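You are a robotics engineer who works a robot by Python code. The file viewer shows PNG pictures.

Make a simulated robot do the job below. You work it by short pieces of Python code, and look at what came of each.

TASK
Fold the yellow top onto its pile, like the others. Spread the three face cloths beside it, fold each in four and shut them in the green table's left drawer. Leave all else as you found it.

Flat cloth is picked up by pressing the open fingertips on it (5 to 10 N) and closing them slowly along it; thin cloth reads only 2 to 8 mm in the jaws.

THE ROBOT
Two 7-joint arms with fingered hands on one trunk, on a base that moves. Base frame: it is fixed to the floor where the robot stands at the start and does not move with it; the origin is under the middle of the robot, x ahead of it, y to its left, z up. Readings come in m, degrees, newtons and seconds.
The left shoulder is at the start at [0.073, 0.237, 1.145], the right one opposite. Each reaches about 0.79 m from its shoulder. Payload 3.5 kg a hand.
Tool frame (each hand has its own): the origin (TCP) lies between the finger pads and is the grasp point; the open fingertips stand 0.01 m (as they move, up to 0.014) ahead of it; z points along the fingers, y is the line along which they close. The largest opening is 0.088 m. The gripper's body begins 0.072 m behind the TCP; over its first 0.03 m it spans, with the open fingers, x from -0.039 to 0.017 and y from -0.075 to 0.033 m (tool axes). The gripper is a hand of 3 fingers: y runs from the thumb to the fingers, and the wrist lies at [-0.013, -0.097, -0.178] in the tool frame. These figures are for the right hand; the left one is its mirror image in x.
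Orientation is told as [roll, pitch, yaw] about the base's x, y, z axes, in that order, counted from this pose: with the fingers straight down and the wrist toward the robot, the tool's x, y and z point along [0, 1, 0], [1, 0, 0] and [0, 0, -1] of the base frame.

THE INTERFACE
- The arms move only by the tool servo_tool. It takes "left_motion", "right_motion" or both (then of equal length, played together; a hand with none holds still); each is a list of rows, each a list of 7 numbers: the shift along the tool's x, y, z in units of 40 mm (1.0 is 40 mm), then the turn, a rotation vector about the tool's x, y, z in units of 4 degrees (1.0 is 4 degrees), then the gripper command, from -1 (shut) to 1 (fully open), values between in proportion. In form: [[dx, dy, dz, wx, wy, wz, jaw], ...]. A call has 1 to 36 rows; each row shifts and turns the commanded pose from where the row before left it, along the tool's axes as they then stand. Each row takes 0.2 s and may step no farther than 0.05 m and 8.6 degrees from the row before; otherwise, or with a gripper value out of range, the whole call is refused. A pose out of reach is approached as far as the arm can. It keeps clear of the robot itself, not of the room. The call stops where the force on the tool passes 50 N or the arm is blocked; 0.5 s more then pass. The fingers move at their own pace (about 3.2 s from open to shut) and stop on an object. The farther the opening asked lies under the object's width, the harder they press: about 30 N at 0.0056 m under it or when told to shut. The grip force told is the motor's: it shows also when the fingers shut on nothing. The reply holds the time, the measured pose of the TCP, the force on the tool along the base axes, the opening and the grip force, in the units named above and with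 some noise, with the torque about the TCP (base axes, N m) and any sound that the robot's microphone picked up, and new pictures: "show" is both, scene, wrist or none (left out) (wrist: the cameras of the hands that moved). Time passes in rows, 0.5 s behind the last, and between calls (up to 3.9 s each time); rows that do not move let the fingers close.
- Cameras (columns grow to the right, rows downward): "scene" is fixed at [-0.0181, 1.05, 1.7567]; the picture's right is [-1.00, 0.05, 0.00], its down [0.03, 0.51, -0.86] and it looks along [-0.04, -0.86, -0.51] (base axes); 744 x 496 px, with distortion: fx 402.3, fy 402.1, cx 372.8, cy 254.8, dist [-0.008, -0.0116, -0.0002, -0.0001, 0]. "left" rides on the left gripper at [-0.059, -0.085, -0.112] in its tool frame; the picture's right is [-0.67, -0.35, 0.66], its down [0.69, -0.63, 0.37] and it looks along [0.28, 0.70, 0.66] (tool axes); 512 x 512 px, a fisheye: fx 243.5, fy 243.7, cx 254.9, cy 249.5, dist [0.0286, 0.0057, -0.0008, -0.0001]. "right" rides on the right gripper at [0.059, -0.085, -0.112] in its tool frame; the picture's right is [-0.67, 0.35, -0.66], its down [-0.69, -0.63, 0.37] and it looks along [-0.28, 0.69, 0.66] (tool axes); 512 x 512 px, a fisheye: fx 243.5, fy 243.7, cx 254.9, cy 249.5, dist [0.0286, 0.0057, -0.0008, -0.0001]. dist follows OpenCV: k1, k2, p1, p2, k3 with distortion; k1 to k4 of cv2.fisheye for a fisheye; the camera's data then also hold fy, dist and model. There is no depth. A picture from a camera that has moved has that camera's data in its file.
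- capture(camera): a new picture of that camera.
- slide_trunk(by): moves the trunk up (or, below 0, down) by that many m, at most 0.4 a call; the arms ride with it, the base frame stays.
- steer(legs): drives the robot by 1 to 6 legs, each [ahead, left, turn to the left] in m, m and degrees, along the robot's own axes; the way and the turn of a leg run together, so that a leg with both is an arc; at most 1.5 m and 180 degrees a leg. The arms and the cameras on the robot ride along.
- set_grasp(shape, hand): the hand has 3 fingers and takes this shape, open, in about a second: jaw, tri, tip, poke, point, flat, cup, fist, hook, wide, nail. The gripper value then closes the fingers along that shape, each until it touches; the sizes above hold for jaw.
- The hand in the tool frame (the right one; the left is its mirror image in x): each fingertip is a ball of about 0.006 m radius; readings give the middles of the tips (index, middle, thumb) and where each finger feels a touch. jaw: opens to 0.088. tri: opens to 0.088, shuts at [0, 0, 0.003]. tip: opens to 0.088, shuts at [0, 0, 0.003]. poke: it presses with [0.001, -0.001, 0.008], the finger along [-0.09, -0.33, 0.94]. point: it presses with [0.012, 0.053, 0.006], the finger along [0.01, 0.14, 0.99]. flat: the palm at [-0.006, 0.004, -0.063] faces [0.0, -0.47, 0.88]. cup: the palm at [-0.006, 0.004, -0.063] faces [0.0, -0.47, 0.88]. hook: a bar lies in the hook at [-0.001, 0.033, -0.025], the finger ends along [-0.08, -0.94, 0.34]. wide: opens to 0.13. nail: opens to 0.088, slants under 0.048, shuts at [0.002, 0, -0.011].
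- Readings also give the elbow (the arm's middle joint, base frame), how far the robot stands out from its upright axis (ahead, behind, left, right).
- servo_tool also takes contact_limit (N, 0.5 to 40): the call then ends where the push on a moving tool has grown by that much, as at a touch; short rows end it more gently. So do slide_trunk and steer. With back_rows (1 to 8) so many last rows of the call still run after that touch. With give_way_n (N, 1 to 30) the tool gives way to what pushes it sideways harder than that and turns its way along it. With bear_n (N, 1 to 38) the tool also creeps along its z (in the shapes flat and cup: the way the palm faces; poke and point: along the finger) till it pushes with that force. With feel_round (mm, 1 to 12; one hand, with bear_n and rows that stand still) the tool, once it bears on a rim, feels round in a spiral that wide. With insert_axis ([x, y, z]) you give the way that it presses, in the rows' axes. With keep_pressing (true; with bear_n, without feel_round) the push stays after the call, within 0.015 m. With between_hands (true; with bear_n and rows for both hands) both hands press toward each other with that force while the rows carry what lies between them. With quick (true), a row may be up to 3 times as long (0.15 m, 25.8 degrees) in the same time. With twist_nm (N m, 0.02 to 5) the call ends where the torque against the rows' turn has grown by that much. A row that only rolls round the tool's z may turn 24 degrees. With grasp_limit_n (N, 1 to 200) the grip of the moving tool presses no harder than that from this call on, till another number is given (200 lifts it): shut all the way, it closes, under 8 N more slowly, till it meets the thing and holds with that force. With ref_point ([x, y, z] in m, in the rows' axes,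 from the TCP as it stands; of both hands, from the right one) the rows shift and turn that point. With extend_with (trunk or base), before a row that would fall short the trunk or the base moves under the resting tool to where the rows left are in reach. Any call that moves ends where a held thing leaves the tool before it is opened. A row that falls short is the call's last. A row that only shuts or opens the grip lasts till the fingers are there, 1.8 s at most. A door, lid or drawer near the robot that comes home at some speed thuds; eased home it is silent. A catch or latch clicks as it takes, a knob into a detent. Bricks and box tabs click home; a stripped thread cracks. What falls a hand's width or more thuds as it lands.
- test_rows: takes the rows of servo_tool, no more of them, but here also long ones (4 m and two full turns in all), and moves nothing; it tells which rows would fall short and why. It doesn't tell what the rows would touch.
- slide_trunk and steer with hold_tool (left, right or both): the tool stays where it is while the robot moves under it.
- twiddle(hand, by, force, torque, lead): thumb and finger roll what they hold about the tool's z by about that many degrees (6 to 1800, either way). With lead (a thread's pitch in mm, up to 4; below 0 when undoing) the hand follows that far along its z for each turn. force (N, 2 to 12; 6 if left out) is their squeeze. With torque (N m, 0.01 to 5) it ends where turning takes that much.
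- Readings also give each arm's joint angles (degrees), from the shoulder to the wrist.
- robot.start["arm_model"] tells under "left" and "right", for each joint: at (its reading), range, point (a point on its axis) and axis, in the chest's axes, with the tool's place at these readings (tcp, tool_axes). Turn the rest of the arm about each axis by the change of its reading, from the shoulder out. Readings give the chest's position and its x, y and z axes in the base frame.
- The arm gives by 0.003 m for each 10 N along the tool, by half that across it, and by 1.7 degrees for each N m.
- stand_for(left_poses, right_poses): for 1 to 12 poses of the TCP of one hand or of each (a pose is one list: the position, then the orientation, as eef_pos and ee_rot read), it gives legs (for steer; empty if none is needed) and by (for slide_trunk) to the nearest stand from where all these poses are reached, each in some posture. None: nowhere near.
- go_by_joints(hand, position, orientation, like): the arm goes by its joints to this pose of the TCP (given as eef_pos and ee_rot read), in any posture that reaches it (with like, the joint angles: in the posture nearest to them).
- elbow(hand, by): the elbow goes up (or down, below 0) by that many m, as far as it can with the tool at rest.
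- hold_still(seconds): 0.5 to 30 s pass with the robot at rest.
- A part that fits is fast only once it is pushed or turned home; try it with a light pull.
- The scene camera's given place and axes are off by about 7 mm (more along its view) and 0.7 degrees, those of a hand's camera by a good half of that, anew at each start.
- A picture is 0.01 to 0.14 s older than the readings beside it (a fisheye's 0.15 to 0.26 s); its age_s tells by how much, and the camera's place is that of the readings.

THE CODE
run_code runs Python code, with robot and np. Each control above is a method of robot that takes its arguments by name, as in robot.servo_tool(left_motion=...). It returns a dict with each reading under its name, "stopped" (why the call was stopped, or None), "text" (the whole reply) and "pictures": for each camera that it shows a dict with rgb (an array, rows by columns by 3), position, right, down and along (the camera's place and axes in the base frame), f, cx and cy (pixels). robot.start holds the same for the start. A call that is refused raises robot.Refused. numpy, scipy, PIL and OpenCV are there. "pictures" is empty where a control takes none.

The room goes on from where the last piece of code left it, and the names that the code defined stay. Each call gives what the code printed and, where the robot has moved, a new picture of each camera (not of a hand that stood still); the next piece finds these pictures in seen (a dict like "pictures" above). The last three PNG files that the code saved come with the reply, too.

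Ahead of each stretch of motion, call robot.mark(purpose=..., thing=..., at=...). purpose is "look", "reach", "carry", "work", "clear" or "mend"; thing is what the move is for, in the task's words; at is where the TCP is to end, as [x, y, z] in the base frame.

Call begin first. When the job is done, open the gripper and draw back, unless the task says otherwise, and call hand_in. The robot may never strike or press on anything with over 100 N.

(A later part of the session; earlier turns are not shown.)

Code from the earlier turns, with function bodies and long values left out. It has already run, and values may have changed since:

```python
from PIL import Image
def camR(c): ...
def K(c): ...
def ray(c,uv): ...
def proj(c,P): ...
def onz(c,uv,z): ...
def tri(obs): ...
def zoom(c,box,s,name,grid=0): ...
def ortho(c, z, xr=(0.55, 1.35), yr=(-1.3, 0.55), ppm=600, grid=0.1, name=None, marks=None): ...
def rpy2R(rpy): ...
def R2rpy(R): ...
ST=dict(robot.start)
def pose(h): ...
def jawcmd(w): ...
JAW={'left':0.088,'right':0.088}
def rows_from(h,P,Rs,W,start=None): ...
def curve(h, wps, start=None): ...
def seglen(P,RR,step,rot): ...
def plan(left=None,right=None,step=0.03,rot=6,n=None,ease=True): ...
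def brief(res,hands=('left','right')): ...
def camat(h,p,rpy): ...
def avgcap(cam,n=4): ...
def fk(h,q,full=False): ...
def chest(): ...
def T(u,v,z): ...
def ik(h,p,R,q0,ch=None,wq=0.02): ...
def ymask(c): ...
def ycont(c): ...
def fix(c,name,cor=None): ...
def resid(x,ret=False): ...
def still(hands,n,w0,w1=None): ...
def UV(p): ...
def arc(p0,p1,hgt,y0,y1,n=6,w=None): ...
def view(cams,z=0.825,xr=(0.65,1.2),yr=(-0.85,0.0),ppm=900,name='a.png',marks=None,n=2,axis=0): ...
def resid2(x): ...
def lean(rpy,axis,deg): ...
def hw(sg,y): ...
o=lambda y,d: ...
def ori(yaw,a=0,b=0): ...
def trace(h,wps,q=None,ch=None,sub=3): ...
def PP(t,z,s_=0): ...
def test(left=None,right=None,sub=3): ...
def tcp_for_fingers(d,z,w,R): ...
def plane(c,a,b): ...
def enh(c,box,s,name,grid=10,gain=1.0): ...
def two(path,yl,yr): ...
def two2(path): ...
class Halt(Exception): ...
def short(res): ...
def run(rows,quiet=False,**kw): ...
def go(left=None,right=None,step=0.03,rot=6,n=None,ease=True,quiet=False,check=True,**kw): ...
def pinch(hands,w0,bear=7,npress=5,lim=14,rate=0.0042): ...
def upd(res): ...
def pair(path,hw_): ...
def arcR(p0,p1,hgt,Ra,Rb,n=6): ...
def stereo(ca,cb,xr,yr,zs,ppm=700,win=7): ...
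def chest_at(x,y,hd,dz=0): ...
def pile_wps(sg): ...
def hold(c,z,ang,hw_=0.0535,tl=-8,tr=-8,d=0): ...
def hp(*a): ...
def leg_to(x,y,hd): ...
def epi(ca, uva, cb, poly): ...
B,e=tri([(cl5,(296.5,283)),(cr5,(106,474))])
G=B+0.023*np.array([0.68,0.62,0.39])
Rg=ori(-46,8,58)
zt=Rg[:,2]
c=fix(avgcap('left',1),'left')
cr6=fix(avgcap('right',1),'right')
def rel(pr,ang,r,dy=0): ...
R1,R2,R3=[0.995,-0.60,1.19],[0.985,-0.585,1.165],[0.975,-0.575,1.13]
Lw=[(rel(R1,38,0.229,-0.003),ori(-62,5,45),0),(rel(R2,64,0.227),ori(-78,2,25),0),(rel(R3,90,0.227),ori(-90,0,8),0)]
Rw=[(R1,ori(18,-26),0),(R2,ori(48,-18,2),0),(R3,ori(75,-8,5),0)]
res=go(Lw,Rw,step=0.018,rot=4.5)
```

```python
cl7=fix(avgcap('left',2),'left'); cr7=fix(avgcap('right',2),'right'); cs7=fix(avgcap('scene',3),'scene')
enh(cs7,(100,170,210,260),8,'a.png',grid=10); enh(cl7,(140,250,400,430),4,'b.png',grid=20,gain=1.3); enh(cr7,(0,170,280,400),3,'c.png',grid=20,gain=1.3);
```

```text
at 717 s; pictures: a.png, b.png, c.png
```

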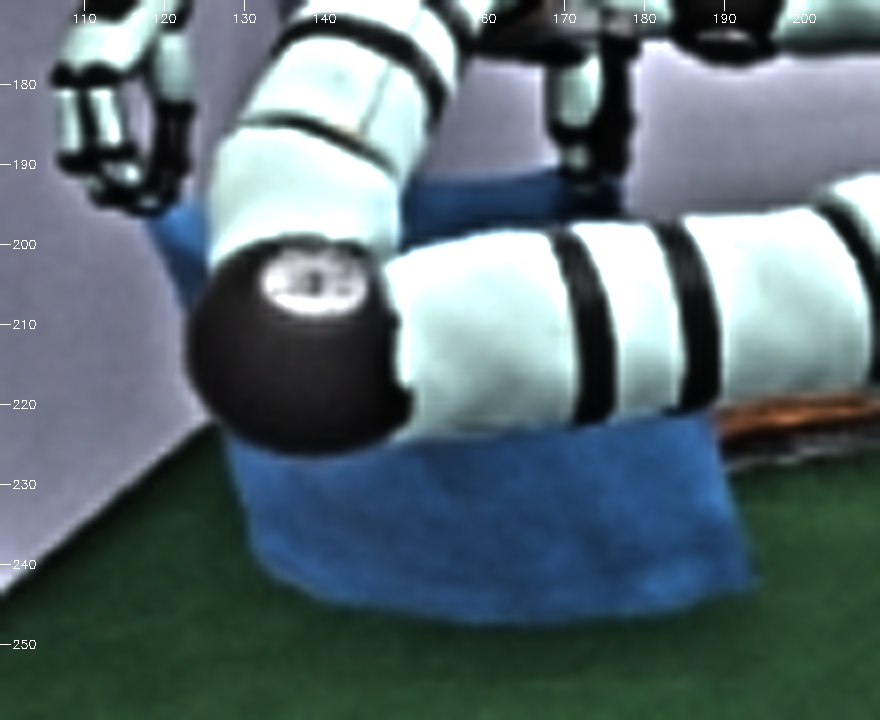

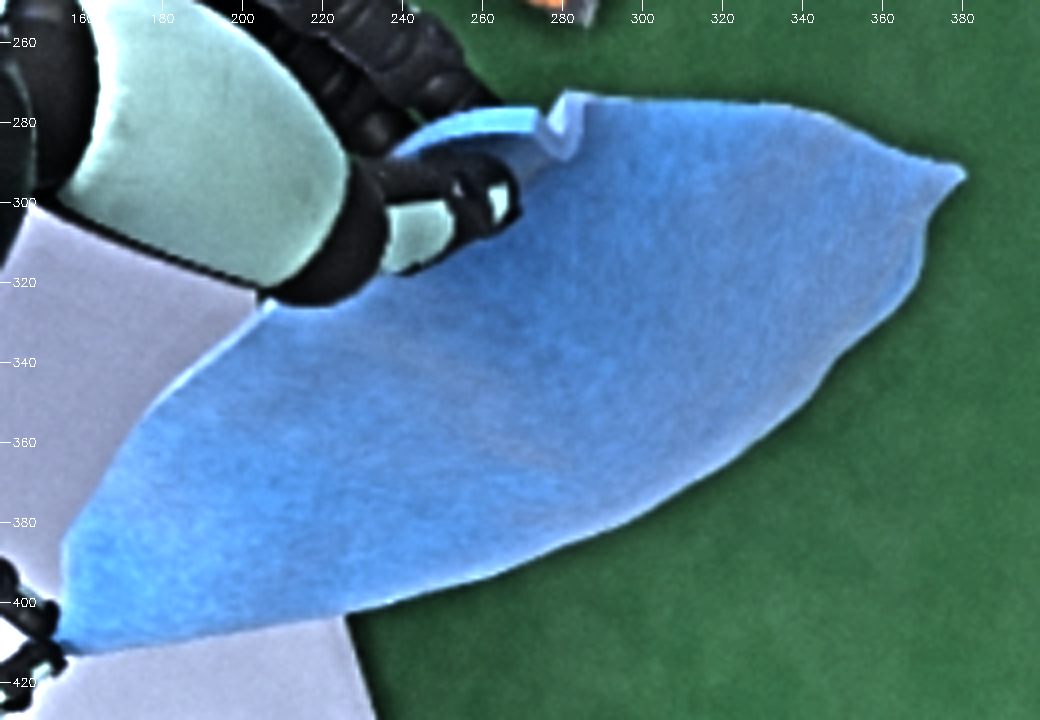

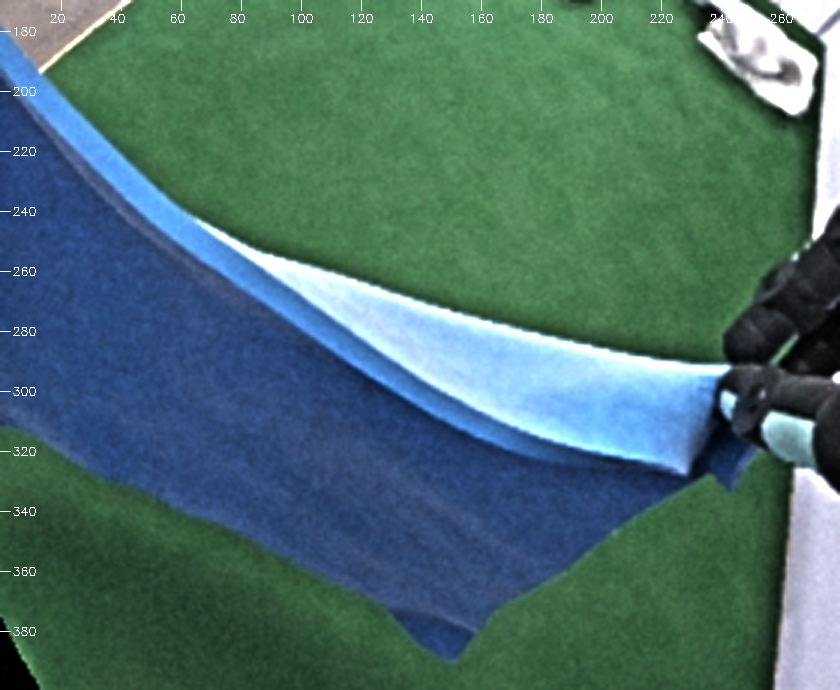

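```python
print('C',tri([(cl7,(381,293)),(cs7,(194.5,242.5))]))
print('D',epi(cr7,(150,390),cs7,[(128,228),(131,239),(138,244),(150,246)]))
print('mid',epi(cl7,(340,350),cs7,[(138,244),(150,246),(165,247.5),(185,245.5)]))
zs=[1.10,1.075,1.03,0.97,0.91,0.865,0.845]; ys=[-0.47,-0.50,-0.56,-0.63,-0.69,-0.73,-0.75]
Lw=[([0.746,y,z],ori(-90,0,8),0) for y,z in zip(ys,zs)]; Rw=[([0.977,y,z],ori(75,-6,3),0) for y,z in zip(ys,zs)]
print(test(Lw,Rw)['text'][:300])
```

```text
C (array([ 0.7297, -0.6069,  0.8687]), array([0.0025, 0.0025]))
D (array([ 1.    , -0.6127,  0.8798]), array([0.0002, 0.0002]), array([134.5, 241.5]))
mid (array([ 0.8461, -0.5825,  0.861 ]), array([0.0005, 0.0005]), array([166.6667, 247.3333]))
21 rows: ["right hand would fall short: row 3 (row 3: the arm would meet the robot's body; short by 0.014 m and 1.0 degrees; another posture of the arm reaches the last pose; with extend_with the robot looks for a place from which the rows are in reach)"]
right hand would fall short: row 3 (row 3: the arm would meet the robot's body; short by 0.014 m and 1.0 degrees; another posture of the arm reaches the last pose; with extend_with the robot looks for a place from which the rows are in reach)
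left fingertips at the last pose, as now bent (base frame
at 717 s; pictures: scene
```

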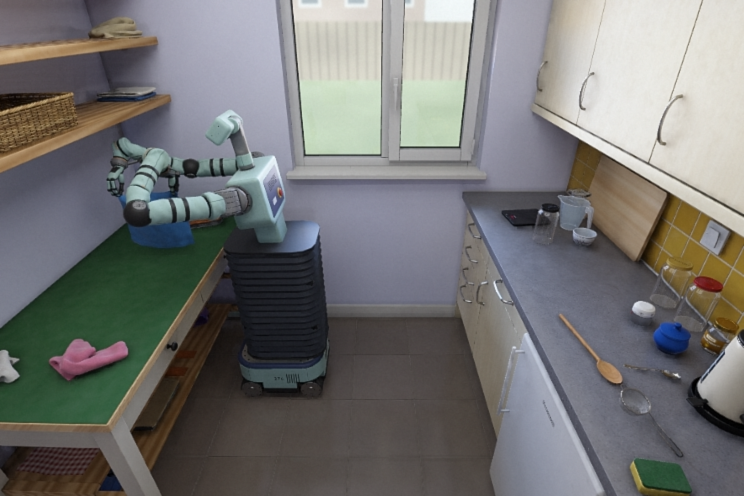

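```python
def laypath(y0,yawR):
    zs=[1.115,1.088,1.06,1.01,0.945,0.885,0.843]; ys=y0-np.array([0,0.012,0.085,0.175,0.24,0.275,0.295])
    Lw=[([0.746,y,z],ori(-90,0,8),0) for y,z in zip(ys,zs)]; Rw=[([0.977,y,z],ori(yw,-6,3),0) for y,z,yw in zip(ys,zs,np.linspace(yawR,75,7))]
    return Lw,Rw
for y0,yw in [(-0.48,65),(-0.49,65),(-0.49,70),(-0.5,70)]:
    print(y0,yw,test(*laypath(y0,yw))['text'][:130])
```

```text
21 rows: ['every row is in reach']
-0.48 65 every row is in reach
left fingertips at the last pose, as now bent (base frame): [[0.74, -0.783, 0.839], [0.754, -0.784, 0.842], 
21 rows: ['every row is in reach']
-0.49 65 every row is in reach
left fingertips at the last pose, as now bent (base frame): [[0.74, -0.792, 0.839], [0.754, -0.793, 0.842], 
21 rows: ['every row is in reach']
-0.49 70 every row is in reach
left fingertips at the last pose, as now bent (base frame): [[0.74, -0.792, 0.839], [0.754, -0.793, 0.842], 
21 rows: ['every row is in reach']
-0.5 70 every row is in reach
left fingertips at the last pose, as now bent (base frame): [[0.74, -0.802, 0.839], [0.754, -0.803, 0.842],
at 717 s; pictures: scene
```

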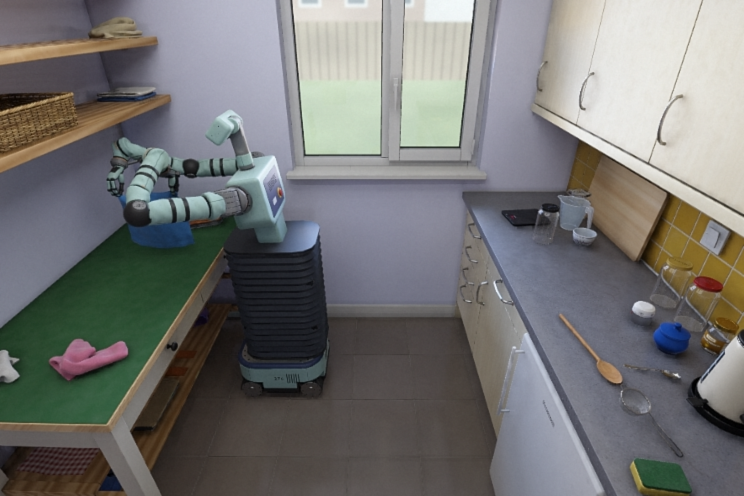

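```python
Lw,Rw=laypath(-0.48,65)
Lw=[(p,ori(-90,a,8),0) for (p,_,_),a in zip(Lw,[0,0,2,5,9,13,15])]
robot.mark(purpose='work',thing='blue face cloth',at=[0.977,-0.775,0.843])
res=go(Lw,Rw,step=0.022)
```

```text
L [0.7442, -0.7751, 0.8431] [8.1, 15.2, -90.0] F [-2.0, 1.6, 2.7] w 0.0068 g 7.2 elb [0.761, -0.442, 1.048] q [78.8, 14.8, -75.4, 99.9, 82.8, -84.1, 34.5]
R [0.9769, -0.7765, 0.8442] [3.1, -5.7, 74.8] F [0.1, -0.3, 1.6] w 0.0075 g 5.4 elb [0.689, -0.965, 0.979] q [55.9, 25.8, -20.4, 63.5, 103.4, -94.7, -26.7]
   left joints allow a turn about the tool's z of : [90.0, -90.0]
   right joints allow a turn about the tool's z of : [110.0, -30.0]
at 724 s; pictures: scene, right, left
```

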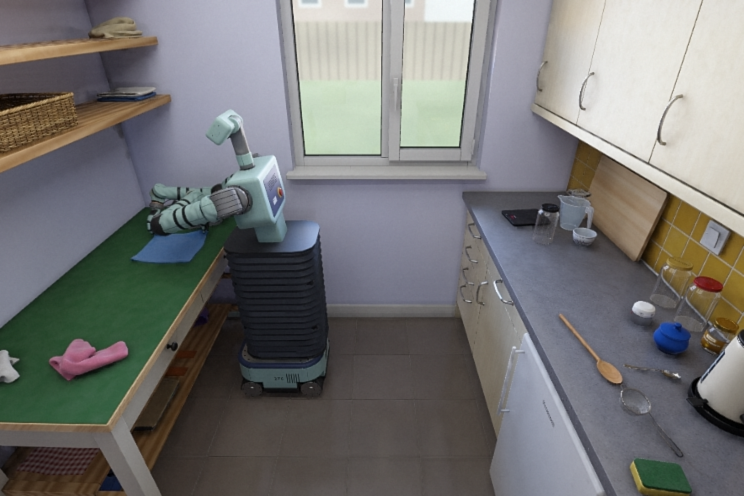

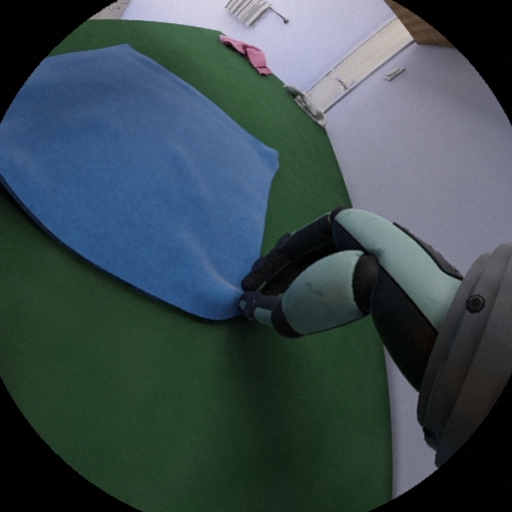

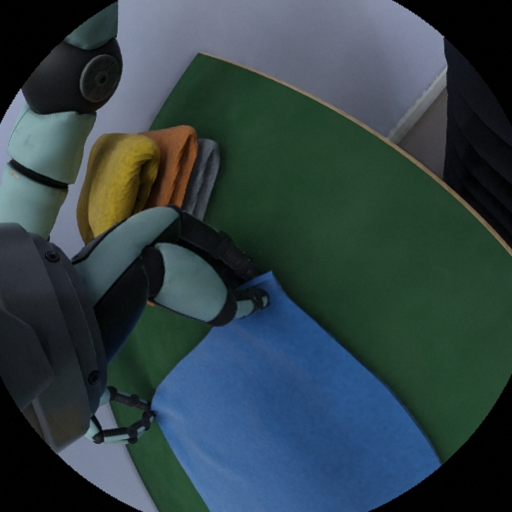

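```python
pl,Rl=pose('left'); pr,Rr=pose('right')
robot.mark(purpose='clear',thing='blue face cloth',at=[0.95,-0.76,1.0])
res=go(left=[(pl+[0,-0.002,0.002],None,0.022),(pl+[0,-0.006,0.008],None,0.042),(pl+[0,-0.006,0.05],None,0.05),([0.80,-0.62,1.0],ori(-65,0,3),0.06)],
       right=[(pr+[0,0,0.002],None,0.022),(pr+[0,0,0.008],None,0.042),(pr+[0,0,0.05],None,0.05),([0.95,-0.80,1.0],ori(55,-5),0.06)],n=18)
cs=view(['left','right','scene'],z=0.826,xr=(0.62,1.08),yr=(-0.88,-0.42),ppm=1000,axis=1)
```

```text
L [0.8019, -0.6202, 0.9992] [2.7, 0.3, -65.1] F [-1.3, 0.3, 1.7] w 0.0598 g 0.1 elb [0.738, -0.251, 1.121] q [77.0, 53.8, -53.2, 127.6, 96.3, -82.7, 50.3]
R [0.9496, -0.7995, 1.0005] [0.2, -4.8, 55.2] F [1.0, 0.7, 0.4] w 0.0612 g 0.1 elb [0.684, -1.037, 1.032] q [59.7, 42.6, -21.5, 94.4, 103.6, -97.5, 16.2]
   left joints allow a turn about the tool's z of : [100.0, -130.0]
   right joints allow a turn about the tool's z of : [110.0, -80.0]
at 729 s; pictures: scene, right, left, a.png
```

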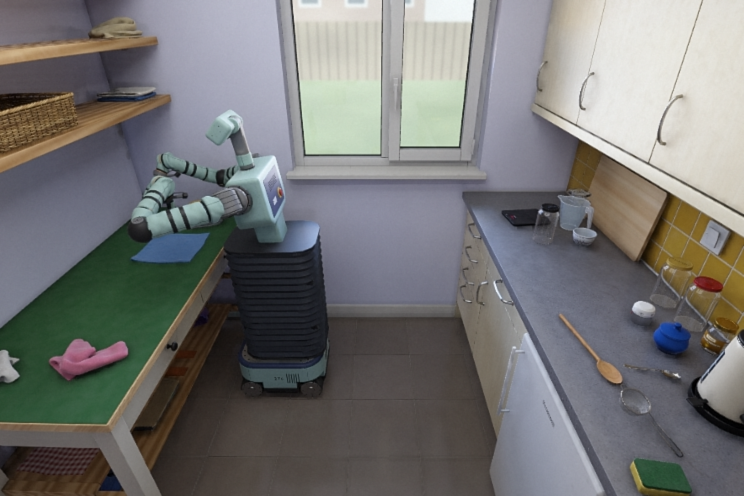

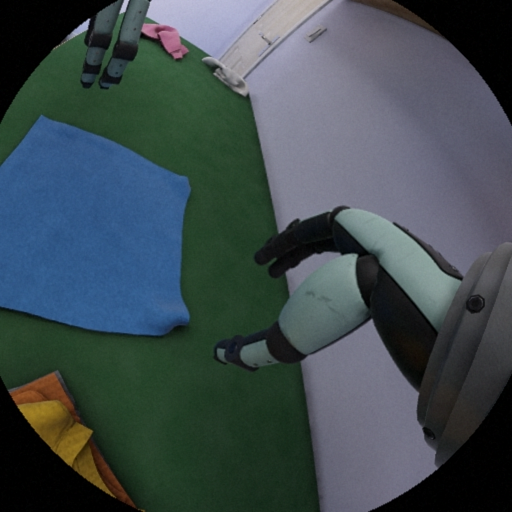

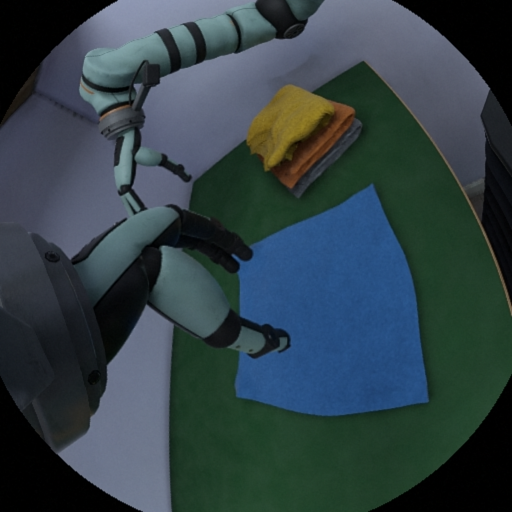

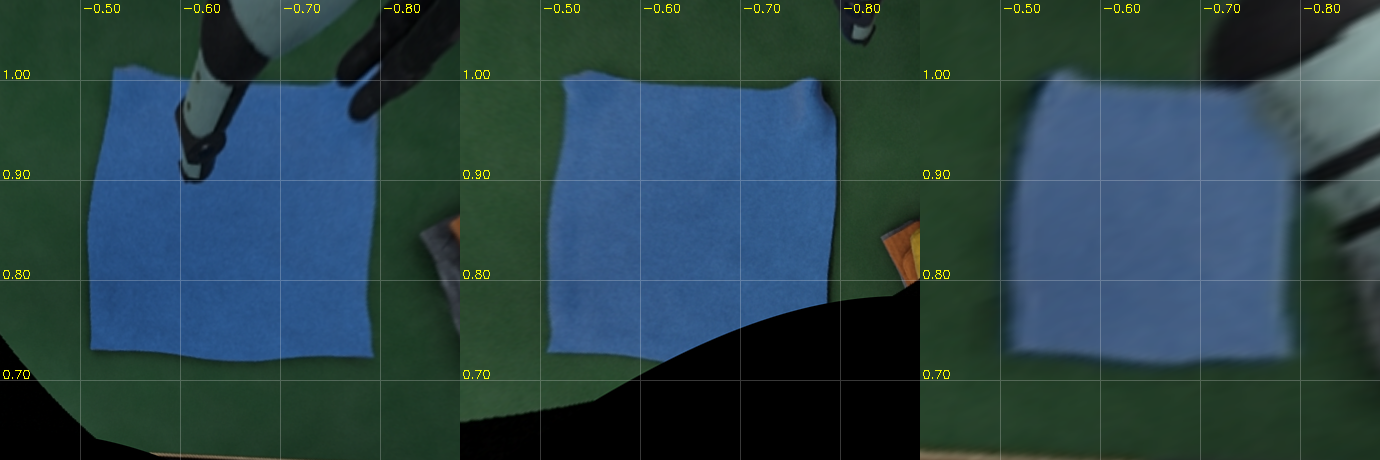

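```python
enh(cs['right'],(120,270,220,350),10,'a.png',grid=10)
cs8=fix(avgcap('scene',4),'scene'); enh(cs8,(0,325,140,395),8,'b.png',grid=10,gain=0.85)
enh(cr7,(135,110,285,220),7,'c.png',grid=10,gain=0.9);
```

```text
at 729 s; pictures: a.png, b.png, c.png
```

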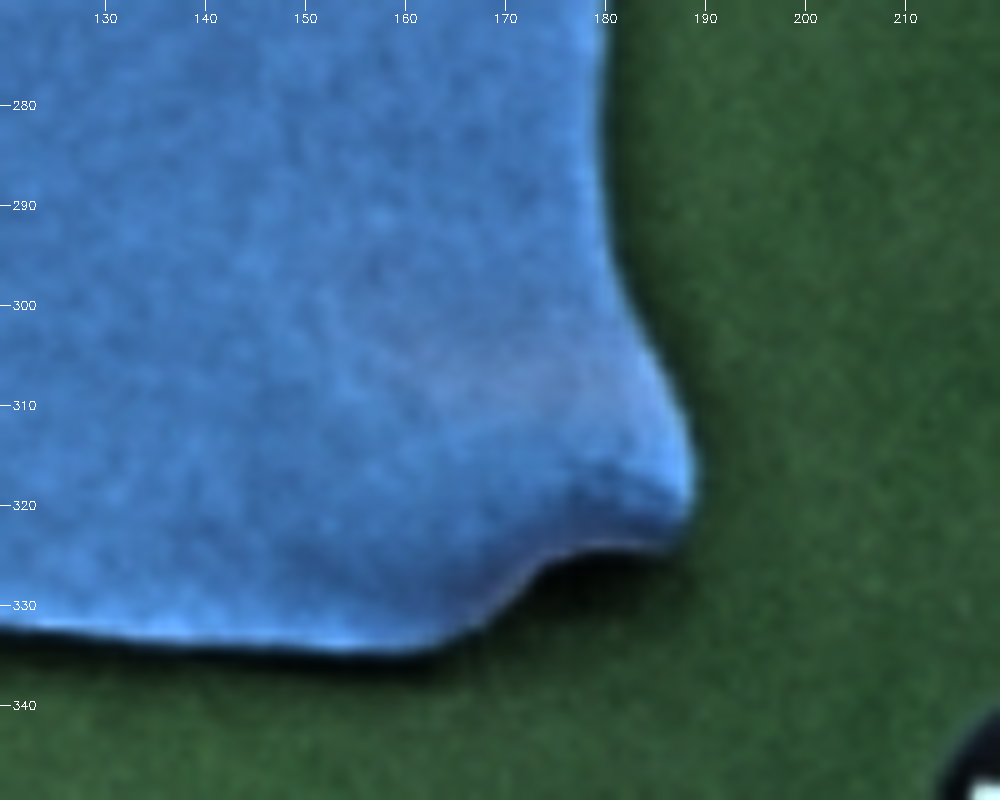

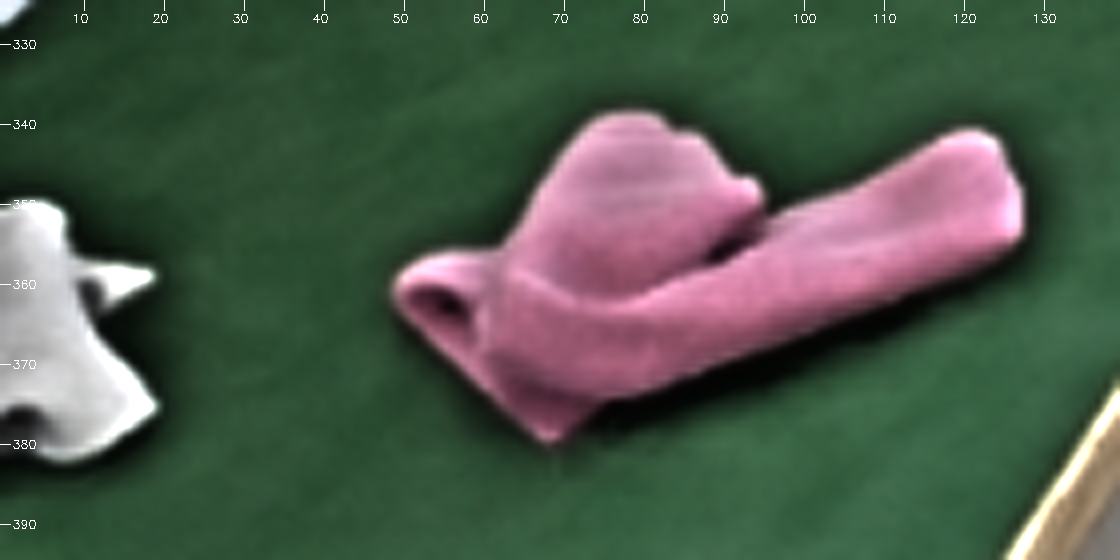

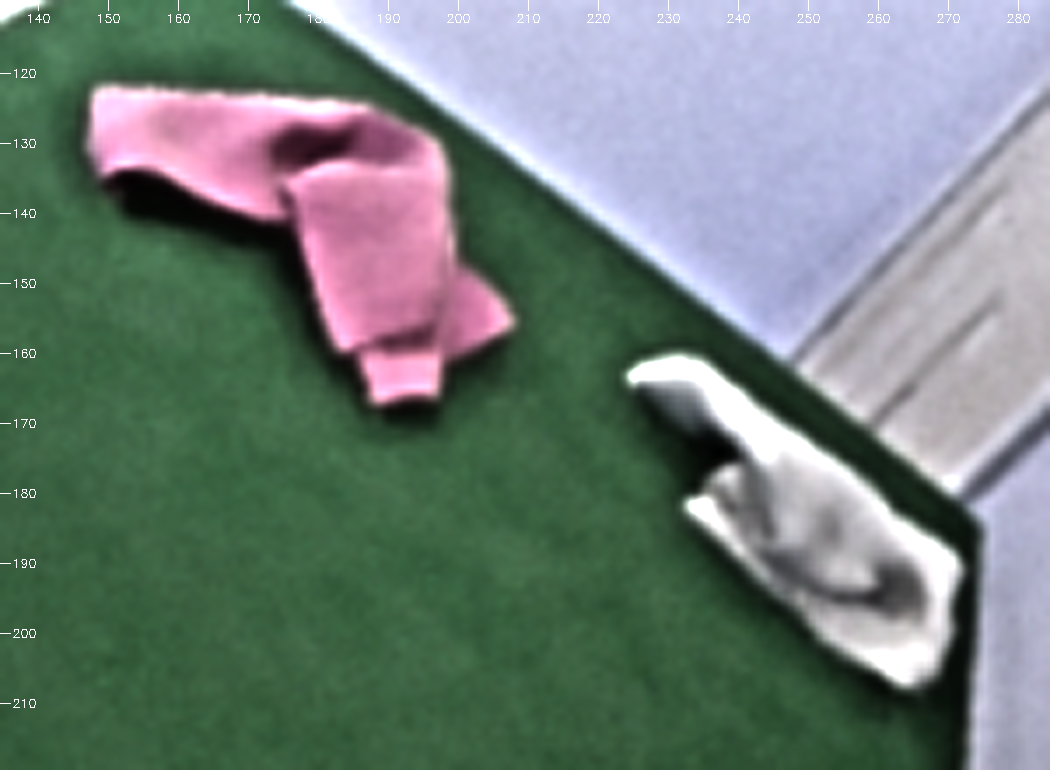

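```python
robot.mark(purpose='reach',thing='pink face cloth',at=[0.86,0.22,1.0])
res=robot.steer(legs=[leg_to(0.405,-0.16,-3)]); upd(res); print(res['stopped'],ST['robot x, y, heading']); brief(res,['left','right'])
pl,_=pose('left'); pr,_=pose('right')
res=go(left=[([0.85,0.07,1.0],ori(-50,0),0.06),([0.87,0.27,0.99],ori(-35,-3),0.06)],right=[([0.95,-0.22,1.0],ori(46,-4),0.06),([0.93,-0.10,0.99],ori(38,-3),0.06)],step=0.04)
cs=view(['left','right'],z=0.835,xr=(0.68,1.27),yr=(-0.1,0.33),ppm=1500,axis=1)
```

```text
None [0.4061, -0.1635, -2.5]
L [0.8159, -0.148, 0.9997] [2.8, 0.3, -65.1] F [-1.5, 1.6, 2.0] w 0.0598 g 0.1 elb [0.752, 0.223, 1.121] q [77.0, 54.0, -53.1, 127.8, 96.3, -82.7, 50.3]
R [0.9639, -0.3285, 1.0001] [0.2, -4.9, 55.1] F [0.3, 0.0, 1.2] w 0.0612 g 0.0 elb [0.698, -0.564, 1.032] q [59.6, 42.7, -21.5, 94.4, 103.7, -97.5, 16.2]
L [0.8701, 0.2729, 0.9888] [0.1, -3.1, -35.1] F [-0.3, 2.2, 0.6] w 0.0598 g 0.0 elb [0.516, 0.348, 1.261] q [32.6, 116.8, -43.1, 104.2, 154.4, -41.2, -38.3]
R [0.9298, -0.0979, 0.9899] [0.0, -2.9, 38.1] F [1.3, -0.8, -0.5] w 0.0612 g 0.1 elb [0.754, -0.417, 1.045] q [75.0, 17.9, -43.4, 93.8, 75.0, -100.4, 62.7]
   left joints allow a turn about the tool's z of : [60.0, -40.0]
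   right joints allow a turn about the tool's z of : [70.0, -100.0]
at 736 s; pictures: scene, right, left, a.png
```

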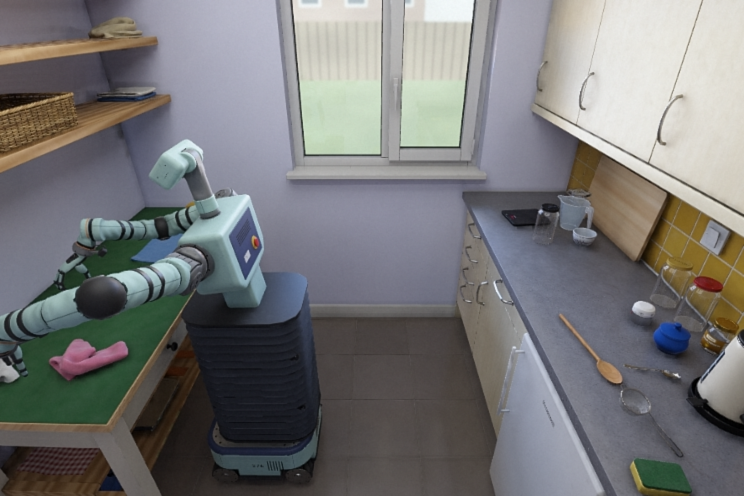

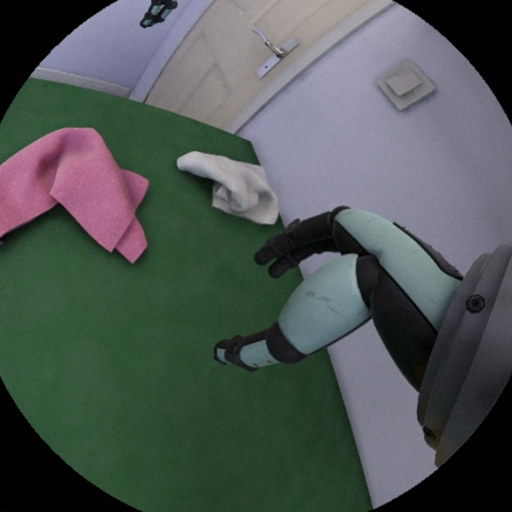

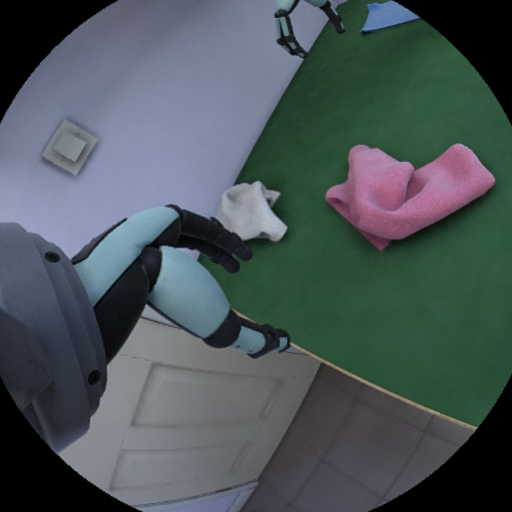

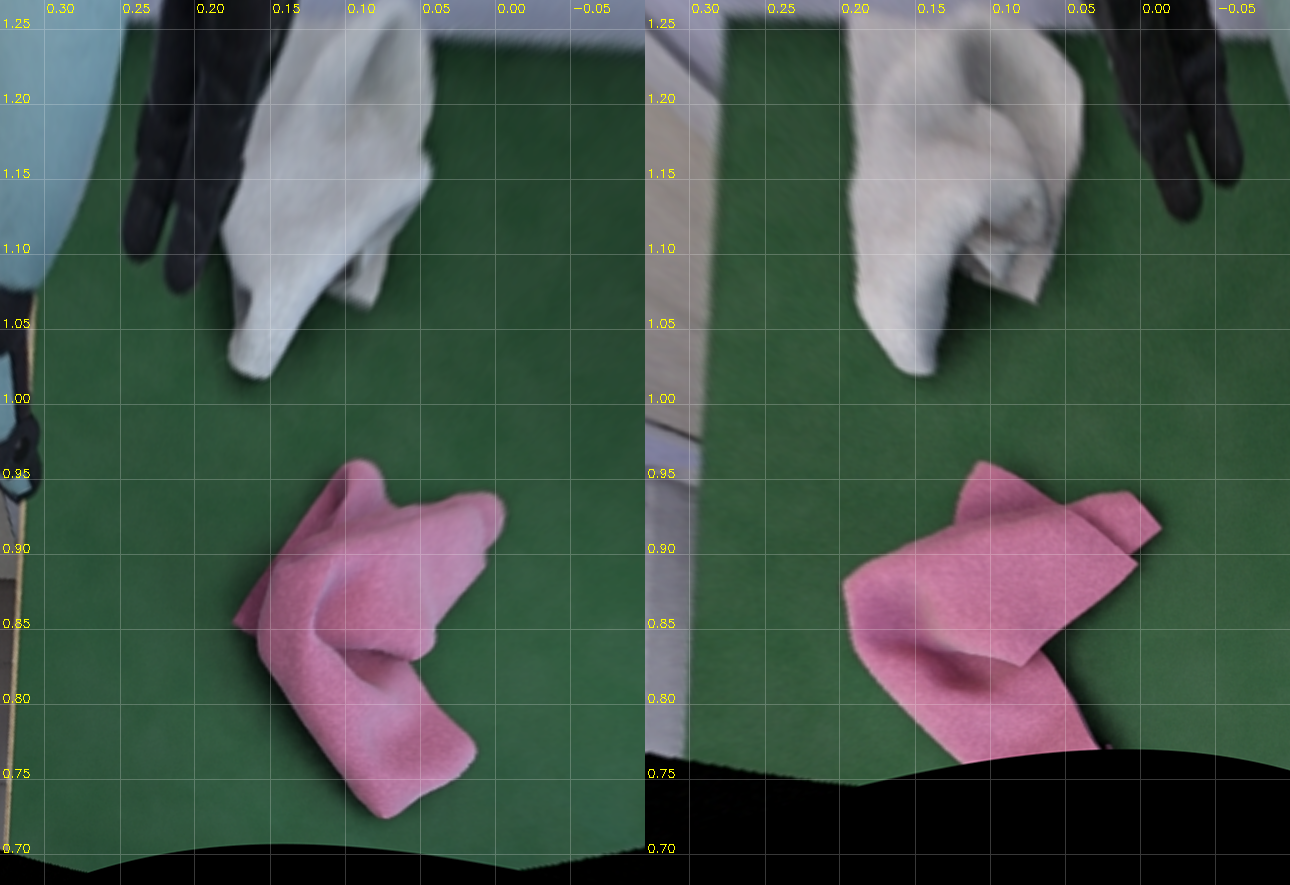

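```python
cl8,cr8=cs['left'],cs['right']
enh(cl8,(315,130,505,260),6,'a.png',grid=10,gain=0.9)
enh(cr8,(0,115,165,275),6,'b.png',grid=10,gain=0.9)
a=enh(cl8,(205,170,300,255),7,None,grid=10,gain=0.95); b=enh(cr8,(170,145,290,230),7,None,grid=10,gain=0.95)
Image.fromarray(np.concatenate([a,b],1)).save('c.png')
```

```text
at 736 s; pictures: a.png, b.png, c.png
```

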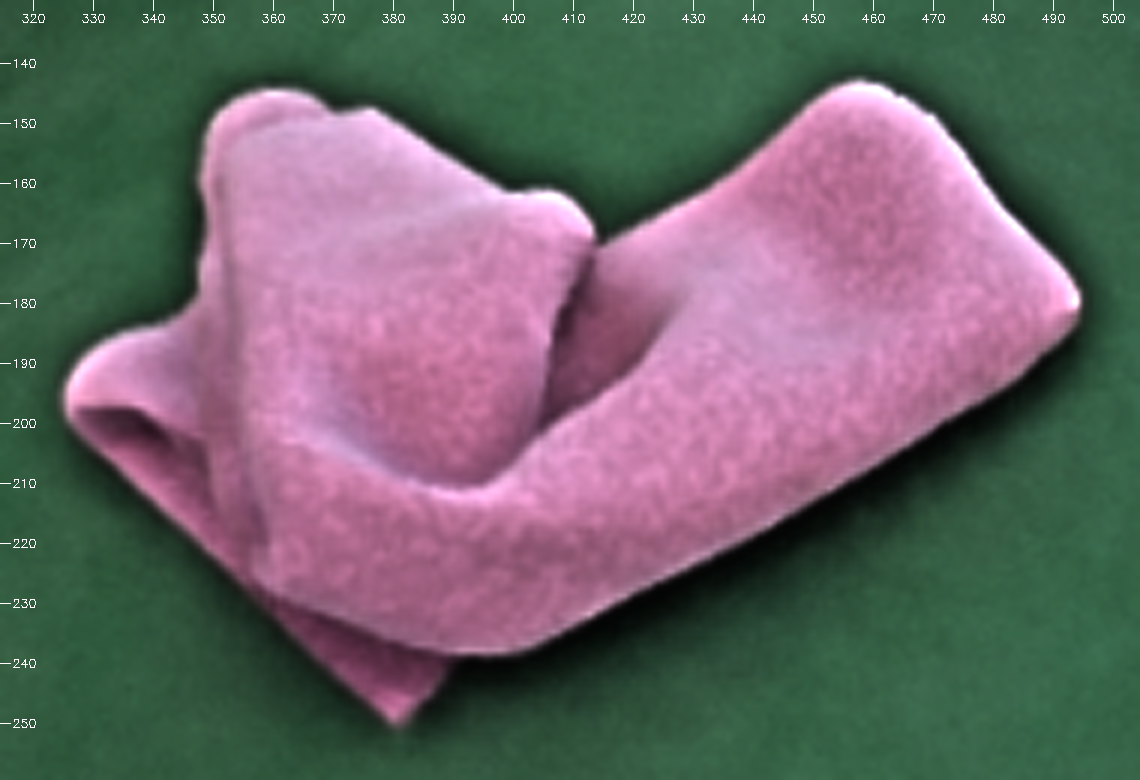

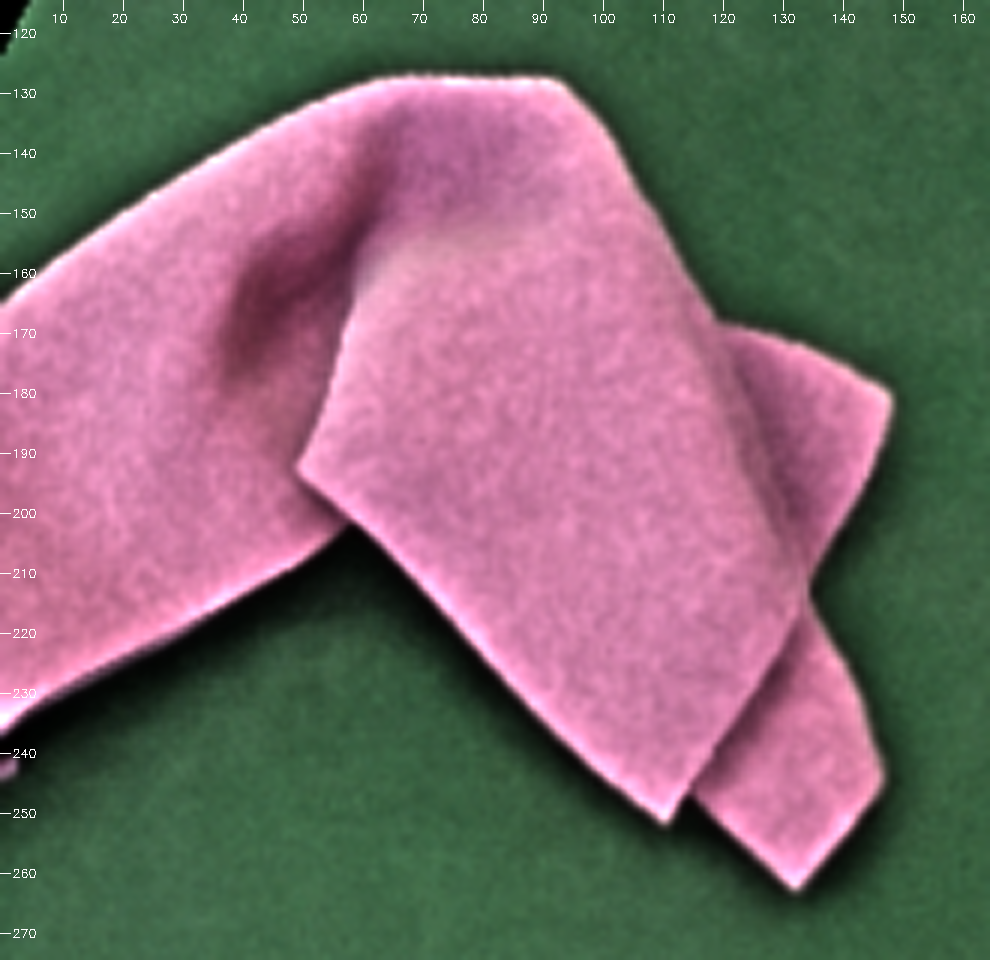

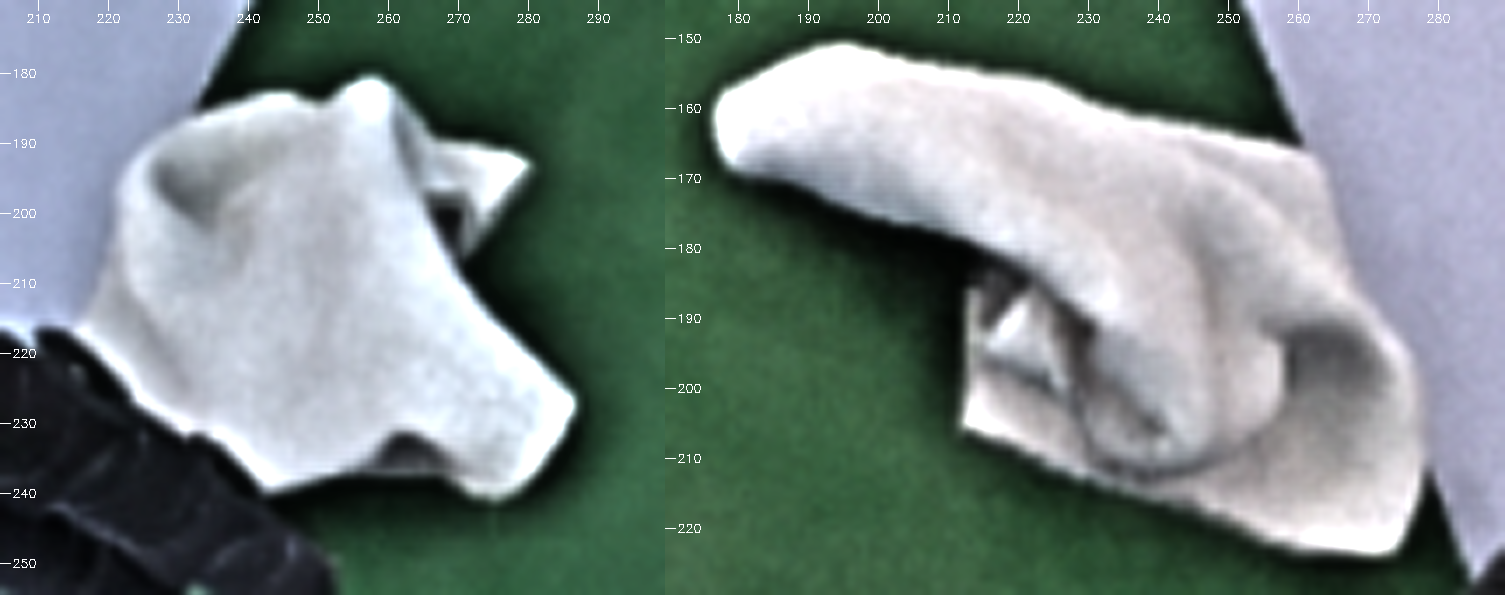

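```python
print('tip',tri([(cl8,(376.5,147.5)),(cr8,(110.5,252))]))
print('bump',tri([(cl8,(412,167)),(cr8,(49,193))]))
print('edge2 end',tri([(cl8,(351,155)),(cr8,(134,213))]))
print('low a',tri([(cl8,(364,145)),(cr8,(132,263))]),'low b',tri([(cl8,(350,149)),(cr8,(147,244))]))
print('loop',tri([(cl8,(326,196)),(cr8,(148,181))]))
print('bottom corner',tri([(cl8,(380.5,250.5)),(cs8,(68.5,380))]))
print('white corner',tri([(cl8,(280.5,193)),(cr8,(212,206))]), 'white nose',tri([(cl8,(287,227)),(cr8,(179,168))]))
Z,sc=stereo(cl8,cr8,(0.78,0.98),(-0.04,0.2),np.arange(0.822,0.90,0.002),ppm=1000,win=7)
print(np.round(np.arange(0.2-0.01,-0.04,-0.015),3)); 
for i,x in enumerate(np.arange(0.98-0.01,0.78,-0.015)): print(round(x,3),np.where(sc[10+15*i,10::15]>0.1,(Z[10+15*i,10::15]*1000).astype(int),0))
```

```text
tip (array([0.8948, 0.0026, 0.8312]), array([0.0003, 0.0003]))
bump (array([0.8261, 0.0667, 0.8531]), array([0.0008, 0.0008]))
edge2 end (array([0.9215, 0.038 , 0.8579]), array([0.0014, 0.0014]))
low a (array([ 0.9207, -0.0116,  0.8269]), array([0.0001, 0.0001])) low b (array([0.9388, 0.0059, 0.8397]), array([0.0011, 0.0011]))
loop (array([0.9571, 0.0995, 0.8419]), array([0.0012, 0.0012]))
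bottom corner (array([0.8576, 0.1735, 0.8306]), array([0.0006, 0.0006]))
white corner (array([1.0766, 0.0751, 0.8254]), array([0.0003, 0.0003])) white nose (array([1.0285, 0.1469, 0.8259]), array([0.0009, 0.0009]))
[ 0.19   0.175  0.16   0.145  0.13   0.115  0.1    0.085  0.07   0.055  0.04   0.025  0.01  -0.005 -0.02  -0.035]
0.97 [876 822 822 874 900 842 844 844 840 878 822 824 864   0   0 822]
0.955 [  0 822 822 894 838 840 842 842   0 830 838 836 838 838   0 878]
0.94 [874 866 828 834 836 838   0   0   0 828 842 840 838 838 836   0]
0.925 [878 852   0 836 832 834 848   0 828 828 844 842 836   0   0 832]
0.91 [888   0 852   0 834 832   0   0   0 840 862   0   0 830 830   0]
0.895 [  0 862 860   0 826   0   0 886 870   0   0 834 832 832 832   0]
0.88 [862 864 862 854 850 878   0 886 828   0 836 834 834 832   0   0]
0.865 [854   0 862 862 880 880 886   0   0 842 840 836 834 834   0   0]
0.85 [850   0   0   0 840 856 852 852 850   0 842 840 838   0   0 826]
0.835 [854 854 854   0   0 856 850 850 854   0   0   0   0   0   0 822]
0.82 [854 852 852 852 860   0 852 850 836 836 836 838   0   0   0 856]
0.805 [  0 852 852 850 848 858 856 850 836 836 836 838 840   0   0   0]
0.79 [  0   0 850 848 846 846 854 854 842 838 840 842 842   0 842   0]
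at 736 s; pictures: none, as the robot has not moved
```

```python
PA=np.array([0.875,0.055,0.850]); RA=ori(-58,3,0)
robot.mark(purpose='reach',thing='pink face cloth',at=PA.tolist())
res=go(left=[([0.873,0.13,0.96],ori(-50,1),0.054),(PA+[0,0,0.05],RA,0.054),(PA,RA,0.054)],
       right=[([0.90,-0.17,0.99],ori(40,-3),0.05),([0.88,-0.22,0.99],ori(42,-3),0.045),([0.87,-0.24,0.99],ori(42,-3),0.04)],step=0.025)
res=run({'left':[[0,0,0,0,0,0,jawcmd(0.054)]]*6},bear_n=7,grasp_limit_n=6)
print(res['left_fingertips'])
c=fix(avgcap('left',1),'left'); zoom(c,(140,140,400,400),4,'a.png')
```

```text
L [0.8746, 0.0537, 0.8502] [-0.1, 3.1, -57.7] F [-1.3, 3.3, 3.2] w 0.0551 g 0.0 elb [0.631, 0.331, 1.077] q [43.1, 73.9, -45.8, 113.7, 96.2, -58.0, 4.9]
R [0.8696, -0.2399, 0.99] [0.0, -3.3, 41.9] F [0.3, 0.5, -0.1] w 0.0398 g 0.0 elb [0.701, -0.555, 1.026] q [60.1, 41.6, -34.0, 121.3, 88.7, -102.5, 59.7]
   left joints allow a turn about the tool's z of : [250.0, -100.0]
   right joints allow a turn about the tool's z of : [70.0, -110.0]
L [0.8745, 0.0537, 0.8461] [0.0, 3.1, -57.7] F [-2.2, 2.1, 4.0] w 0.0544 g 0.0 elb [0.631, 0.33, 1.075] q [42.8, 73.5, -46.0, 113.4, 95.6, -57.7, 4.7]
   left_mean force : [-1.98, 2.68, 3.74]
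   right_mean force : [0.42, 0.59, -0.25]
   left joints allow a turn about the tool's z of : [250.0, -100.0]
[[-0.0048, 0.0331, 0.0033], [0.009, 0.0329, 0.0025], [0.0004, -0.0343, 0.0022]]
at 740 s; pictures: scene, right, left, a.png
```

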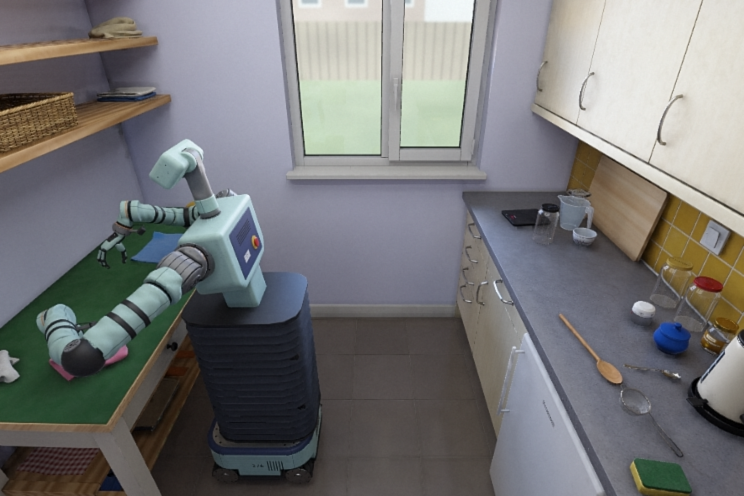

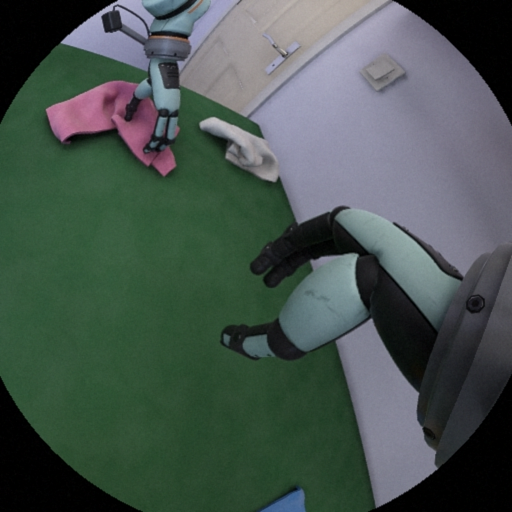

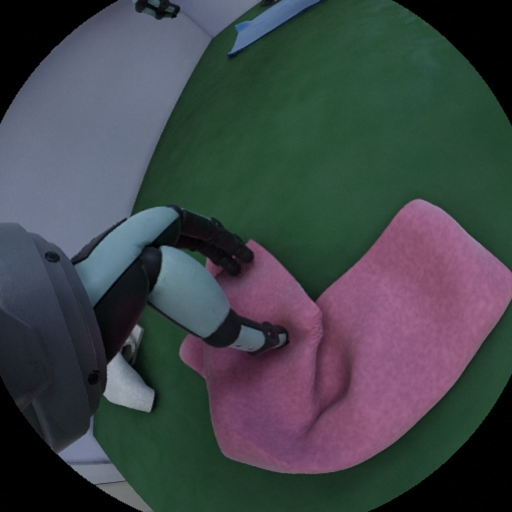

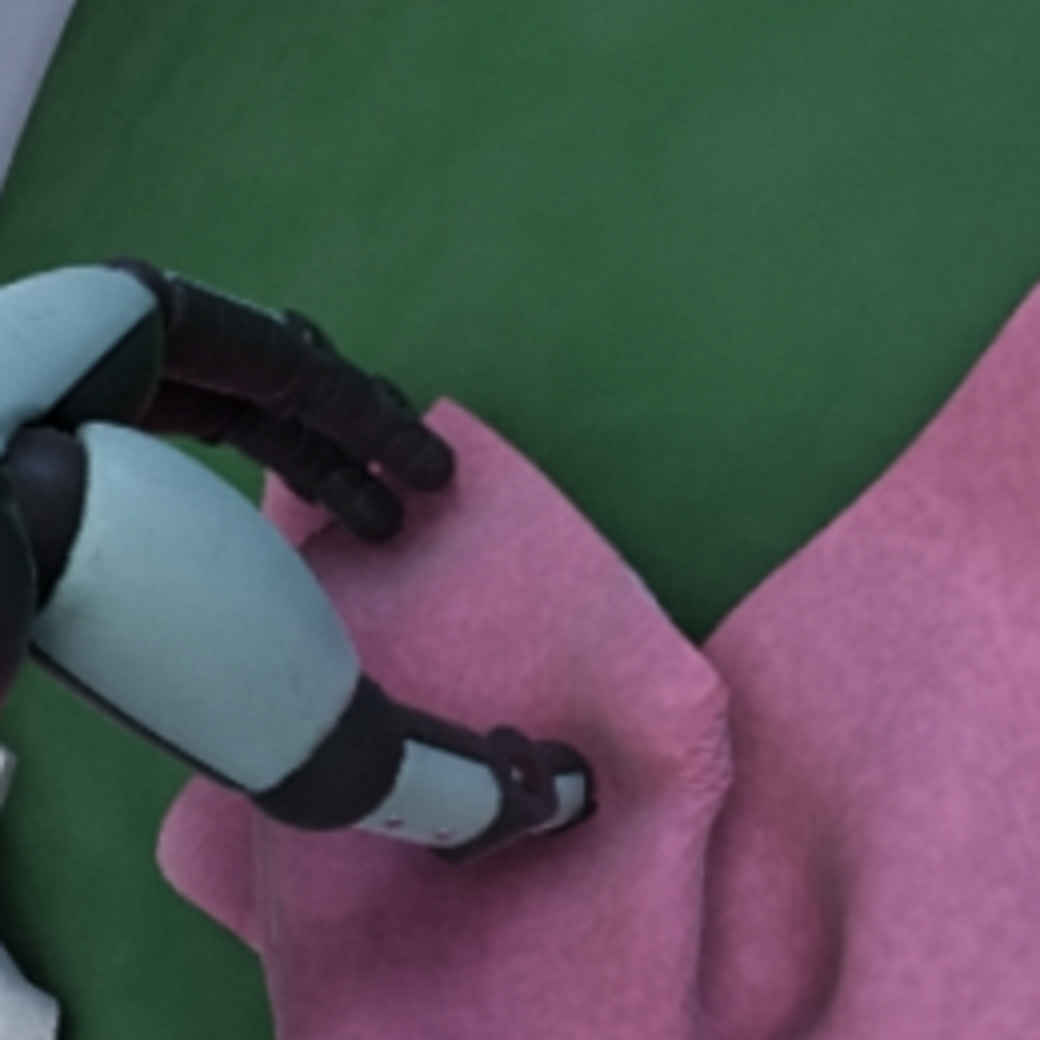

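```python
w=0.054
res=run({'left':[[0,0,0,2.5/4,0,0,jawcmd(w)]]*2+[[0,0,0,0,0,0,jawcmd(w)]]*4},bear_n=8)
print(res['left_fingertips'])
res=run({'left':[[0,0,0,0,0,0,jawcmd(x)] for x in np.linspace(w,0.0,15)[1:]]+[[0,0,0,0,0,0,-1]]*2},bear_n=7)
print(res['left_fingertips'])
c=fix(avgcap('left',1),'left'); zoom(c,(140,140,400,400),4,'a.png')
```

```text
L [0.8742, 0.0542, 0.8425] [0.0, 7.9, -57.8] F [-1.1, 1.4, 6.2] w 0.0568 g 5.7 elb [0.643, 0.323, 1.075] q [46.5, 72.0, -48.8, 112.2, 96.0, -63.6, 8.8]
   left_mean force : [-1.05, 1.57, 5.25]
   right_mean force : [0.43, 0.64, -0.24]
   left joints allow a turn about the tool's z of : [250.0, -100.0]
[[-0.0048, 0.0331, 0.0033], [0.009, 0.0329, 0.0025], [-0.0009, -0.0332, 0.0028]]
L [0.8743, 0.0537, 0.8395] [0.1, 7.7, -57.8] F [-0.4, -1.4, 6.6] w 0.0221 g 6.3 elb [0.643, 0.323, 1.074] q [46.1, 71.8, -48.8, 112.1, 95.5, -63.1, 8.4]
   left_mean force : [-0.41, -0.35, 6.13]
   right_mean force : [0.44, 0.64, -0.29]
   left joints allow a turn about the tool's z of : [250.0, -100.0]
[[-0.0052, 0.0124, 0.0017], [0.0083, 0.019, 0.003], [0.0006, -0.0121, 0.001]]
at 746 s; pictures: scene, left, a.png
```

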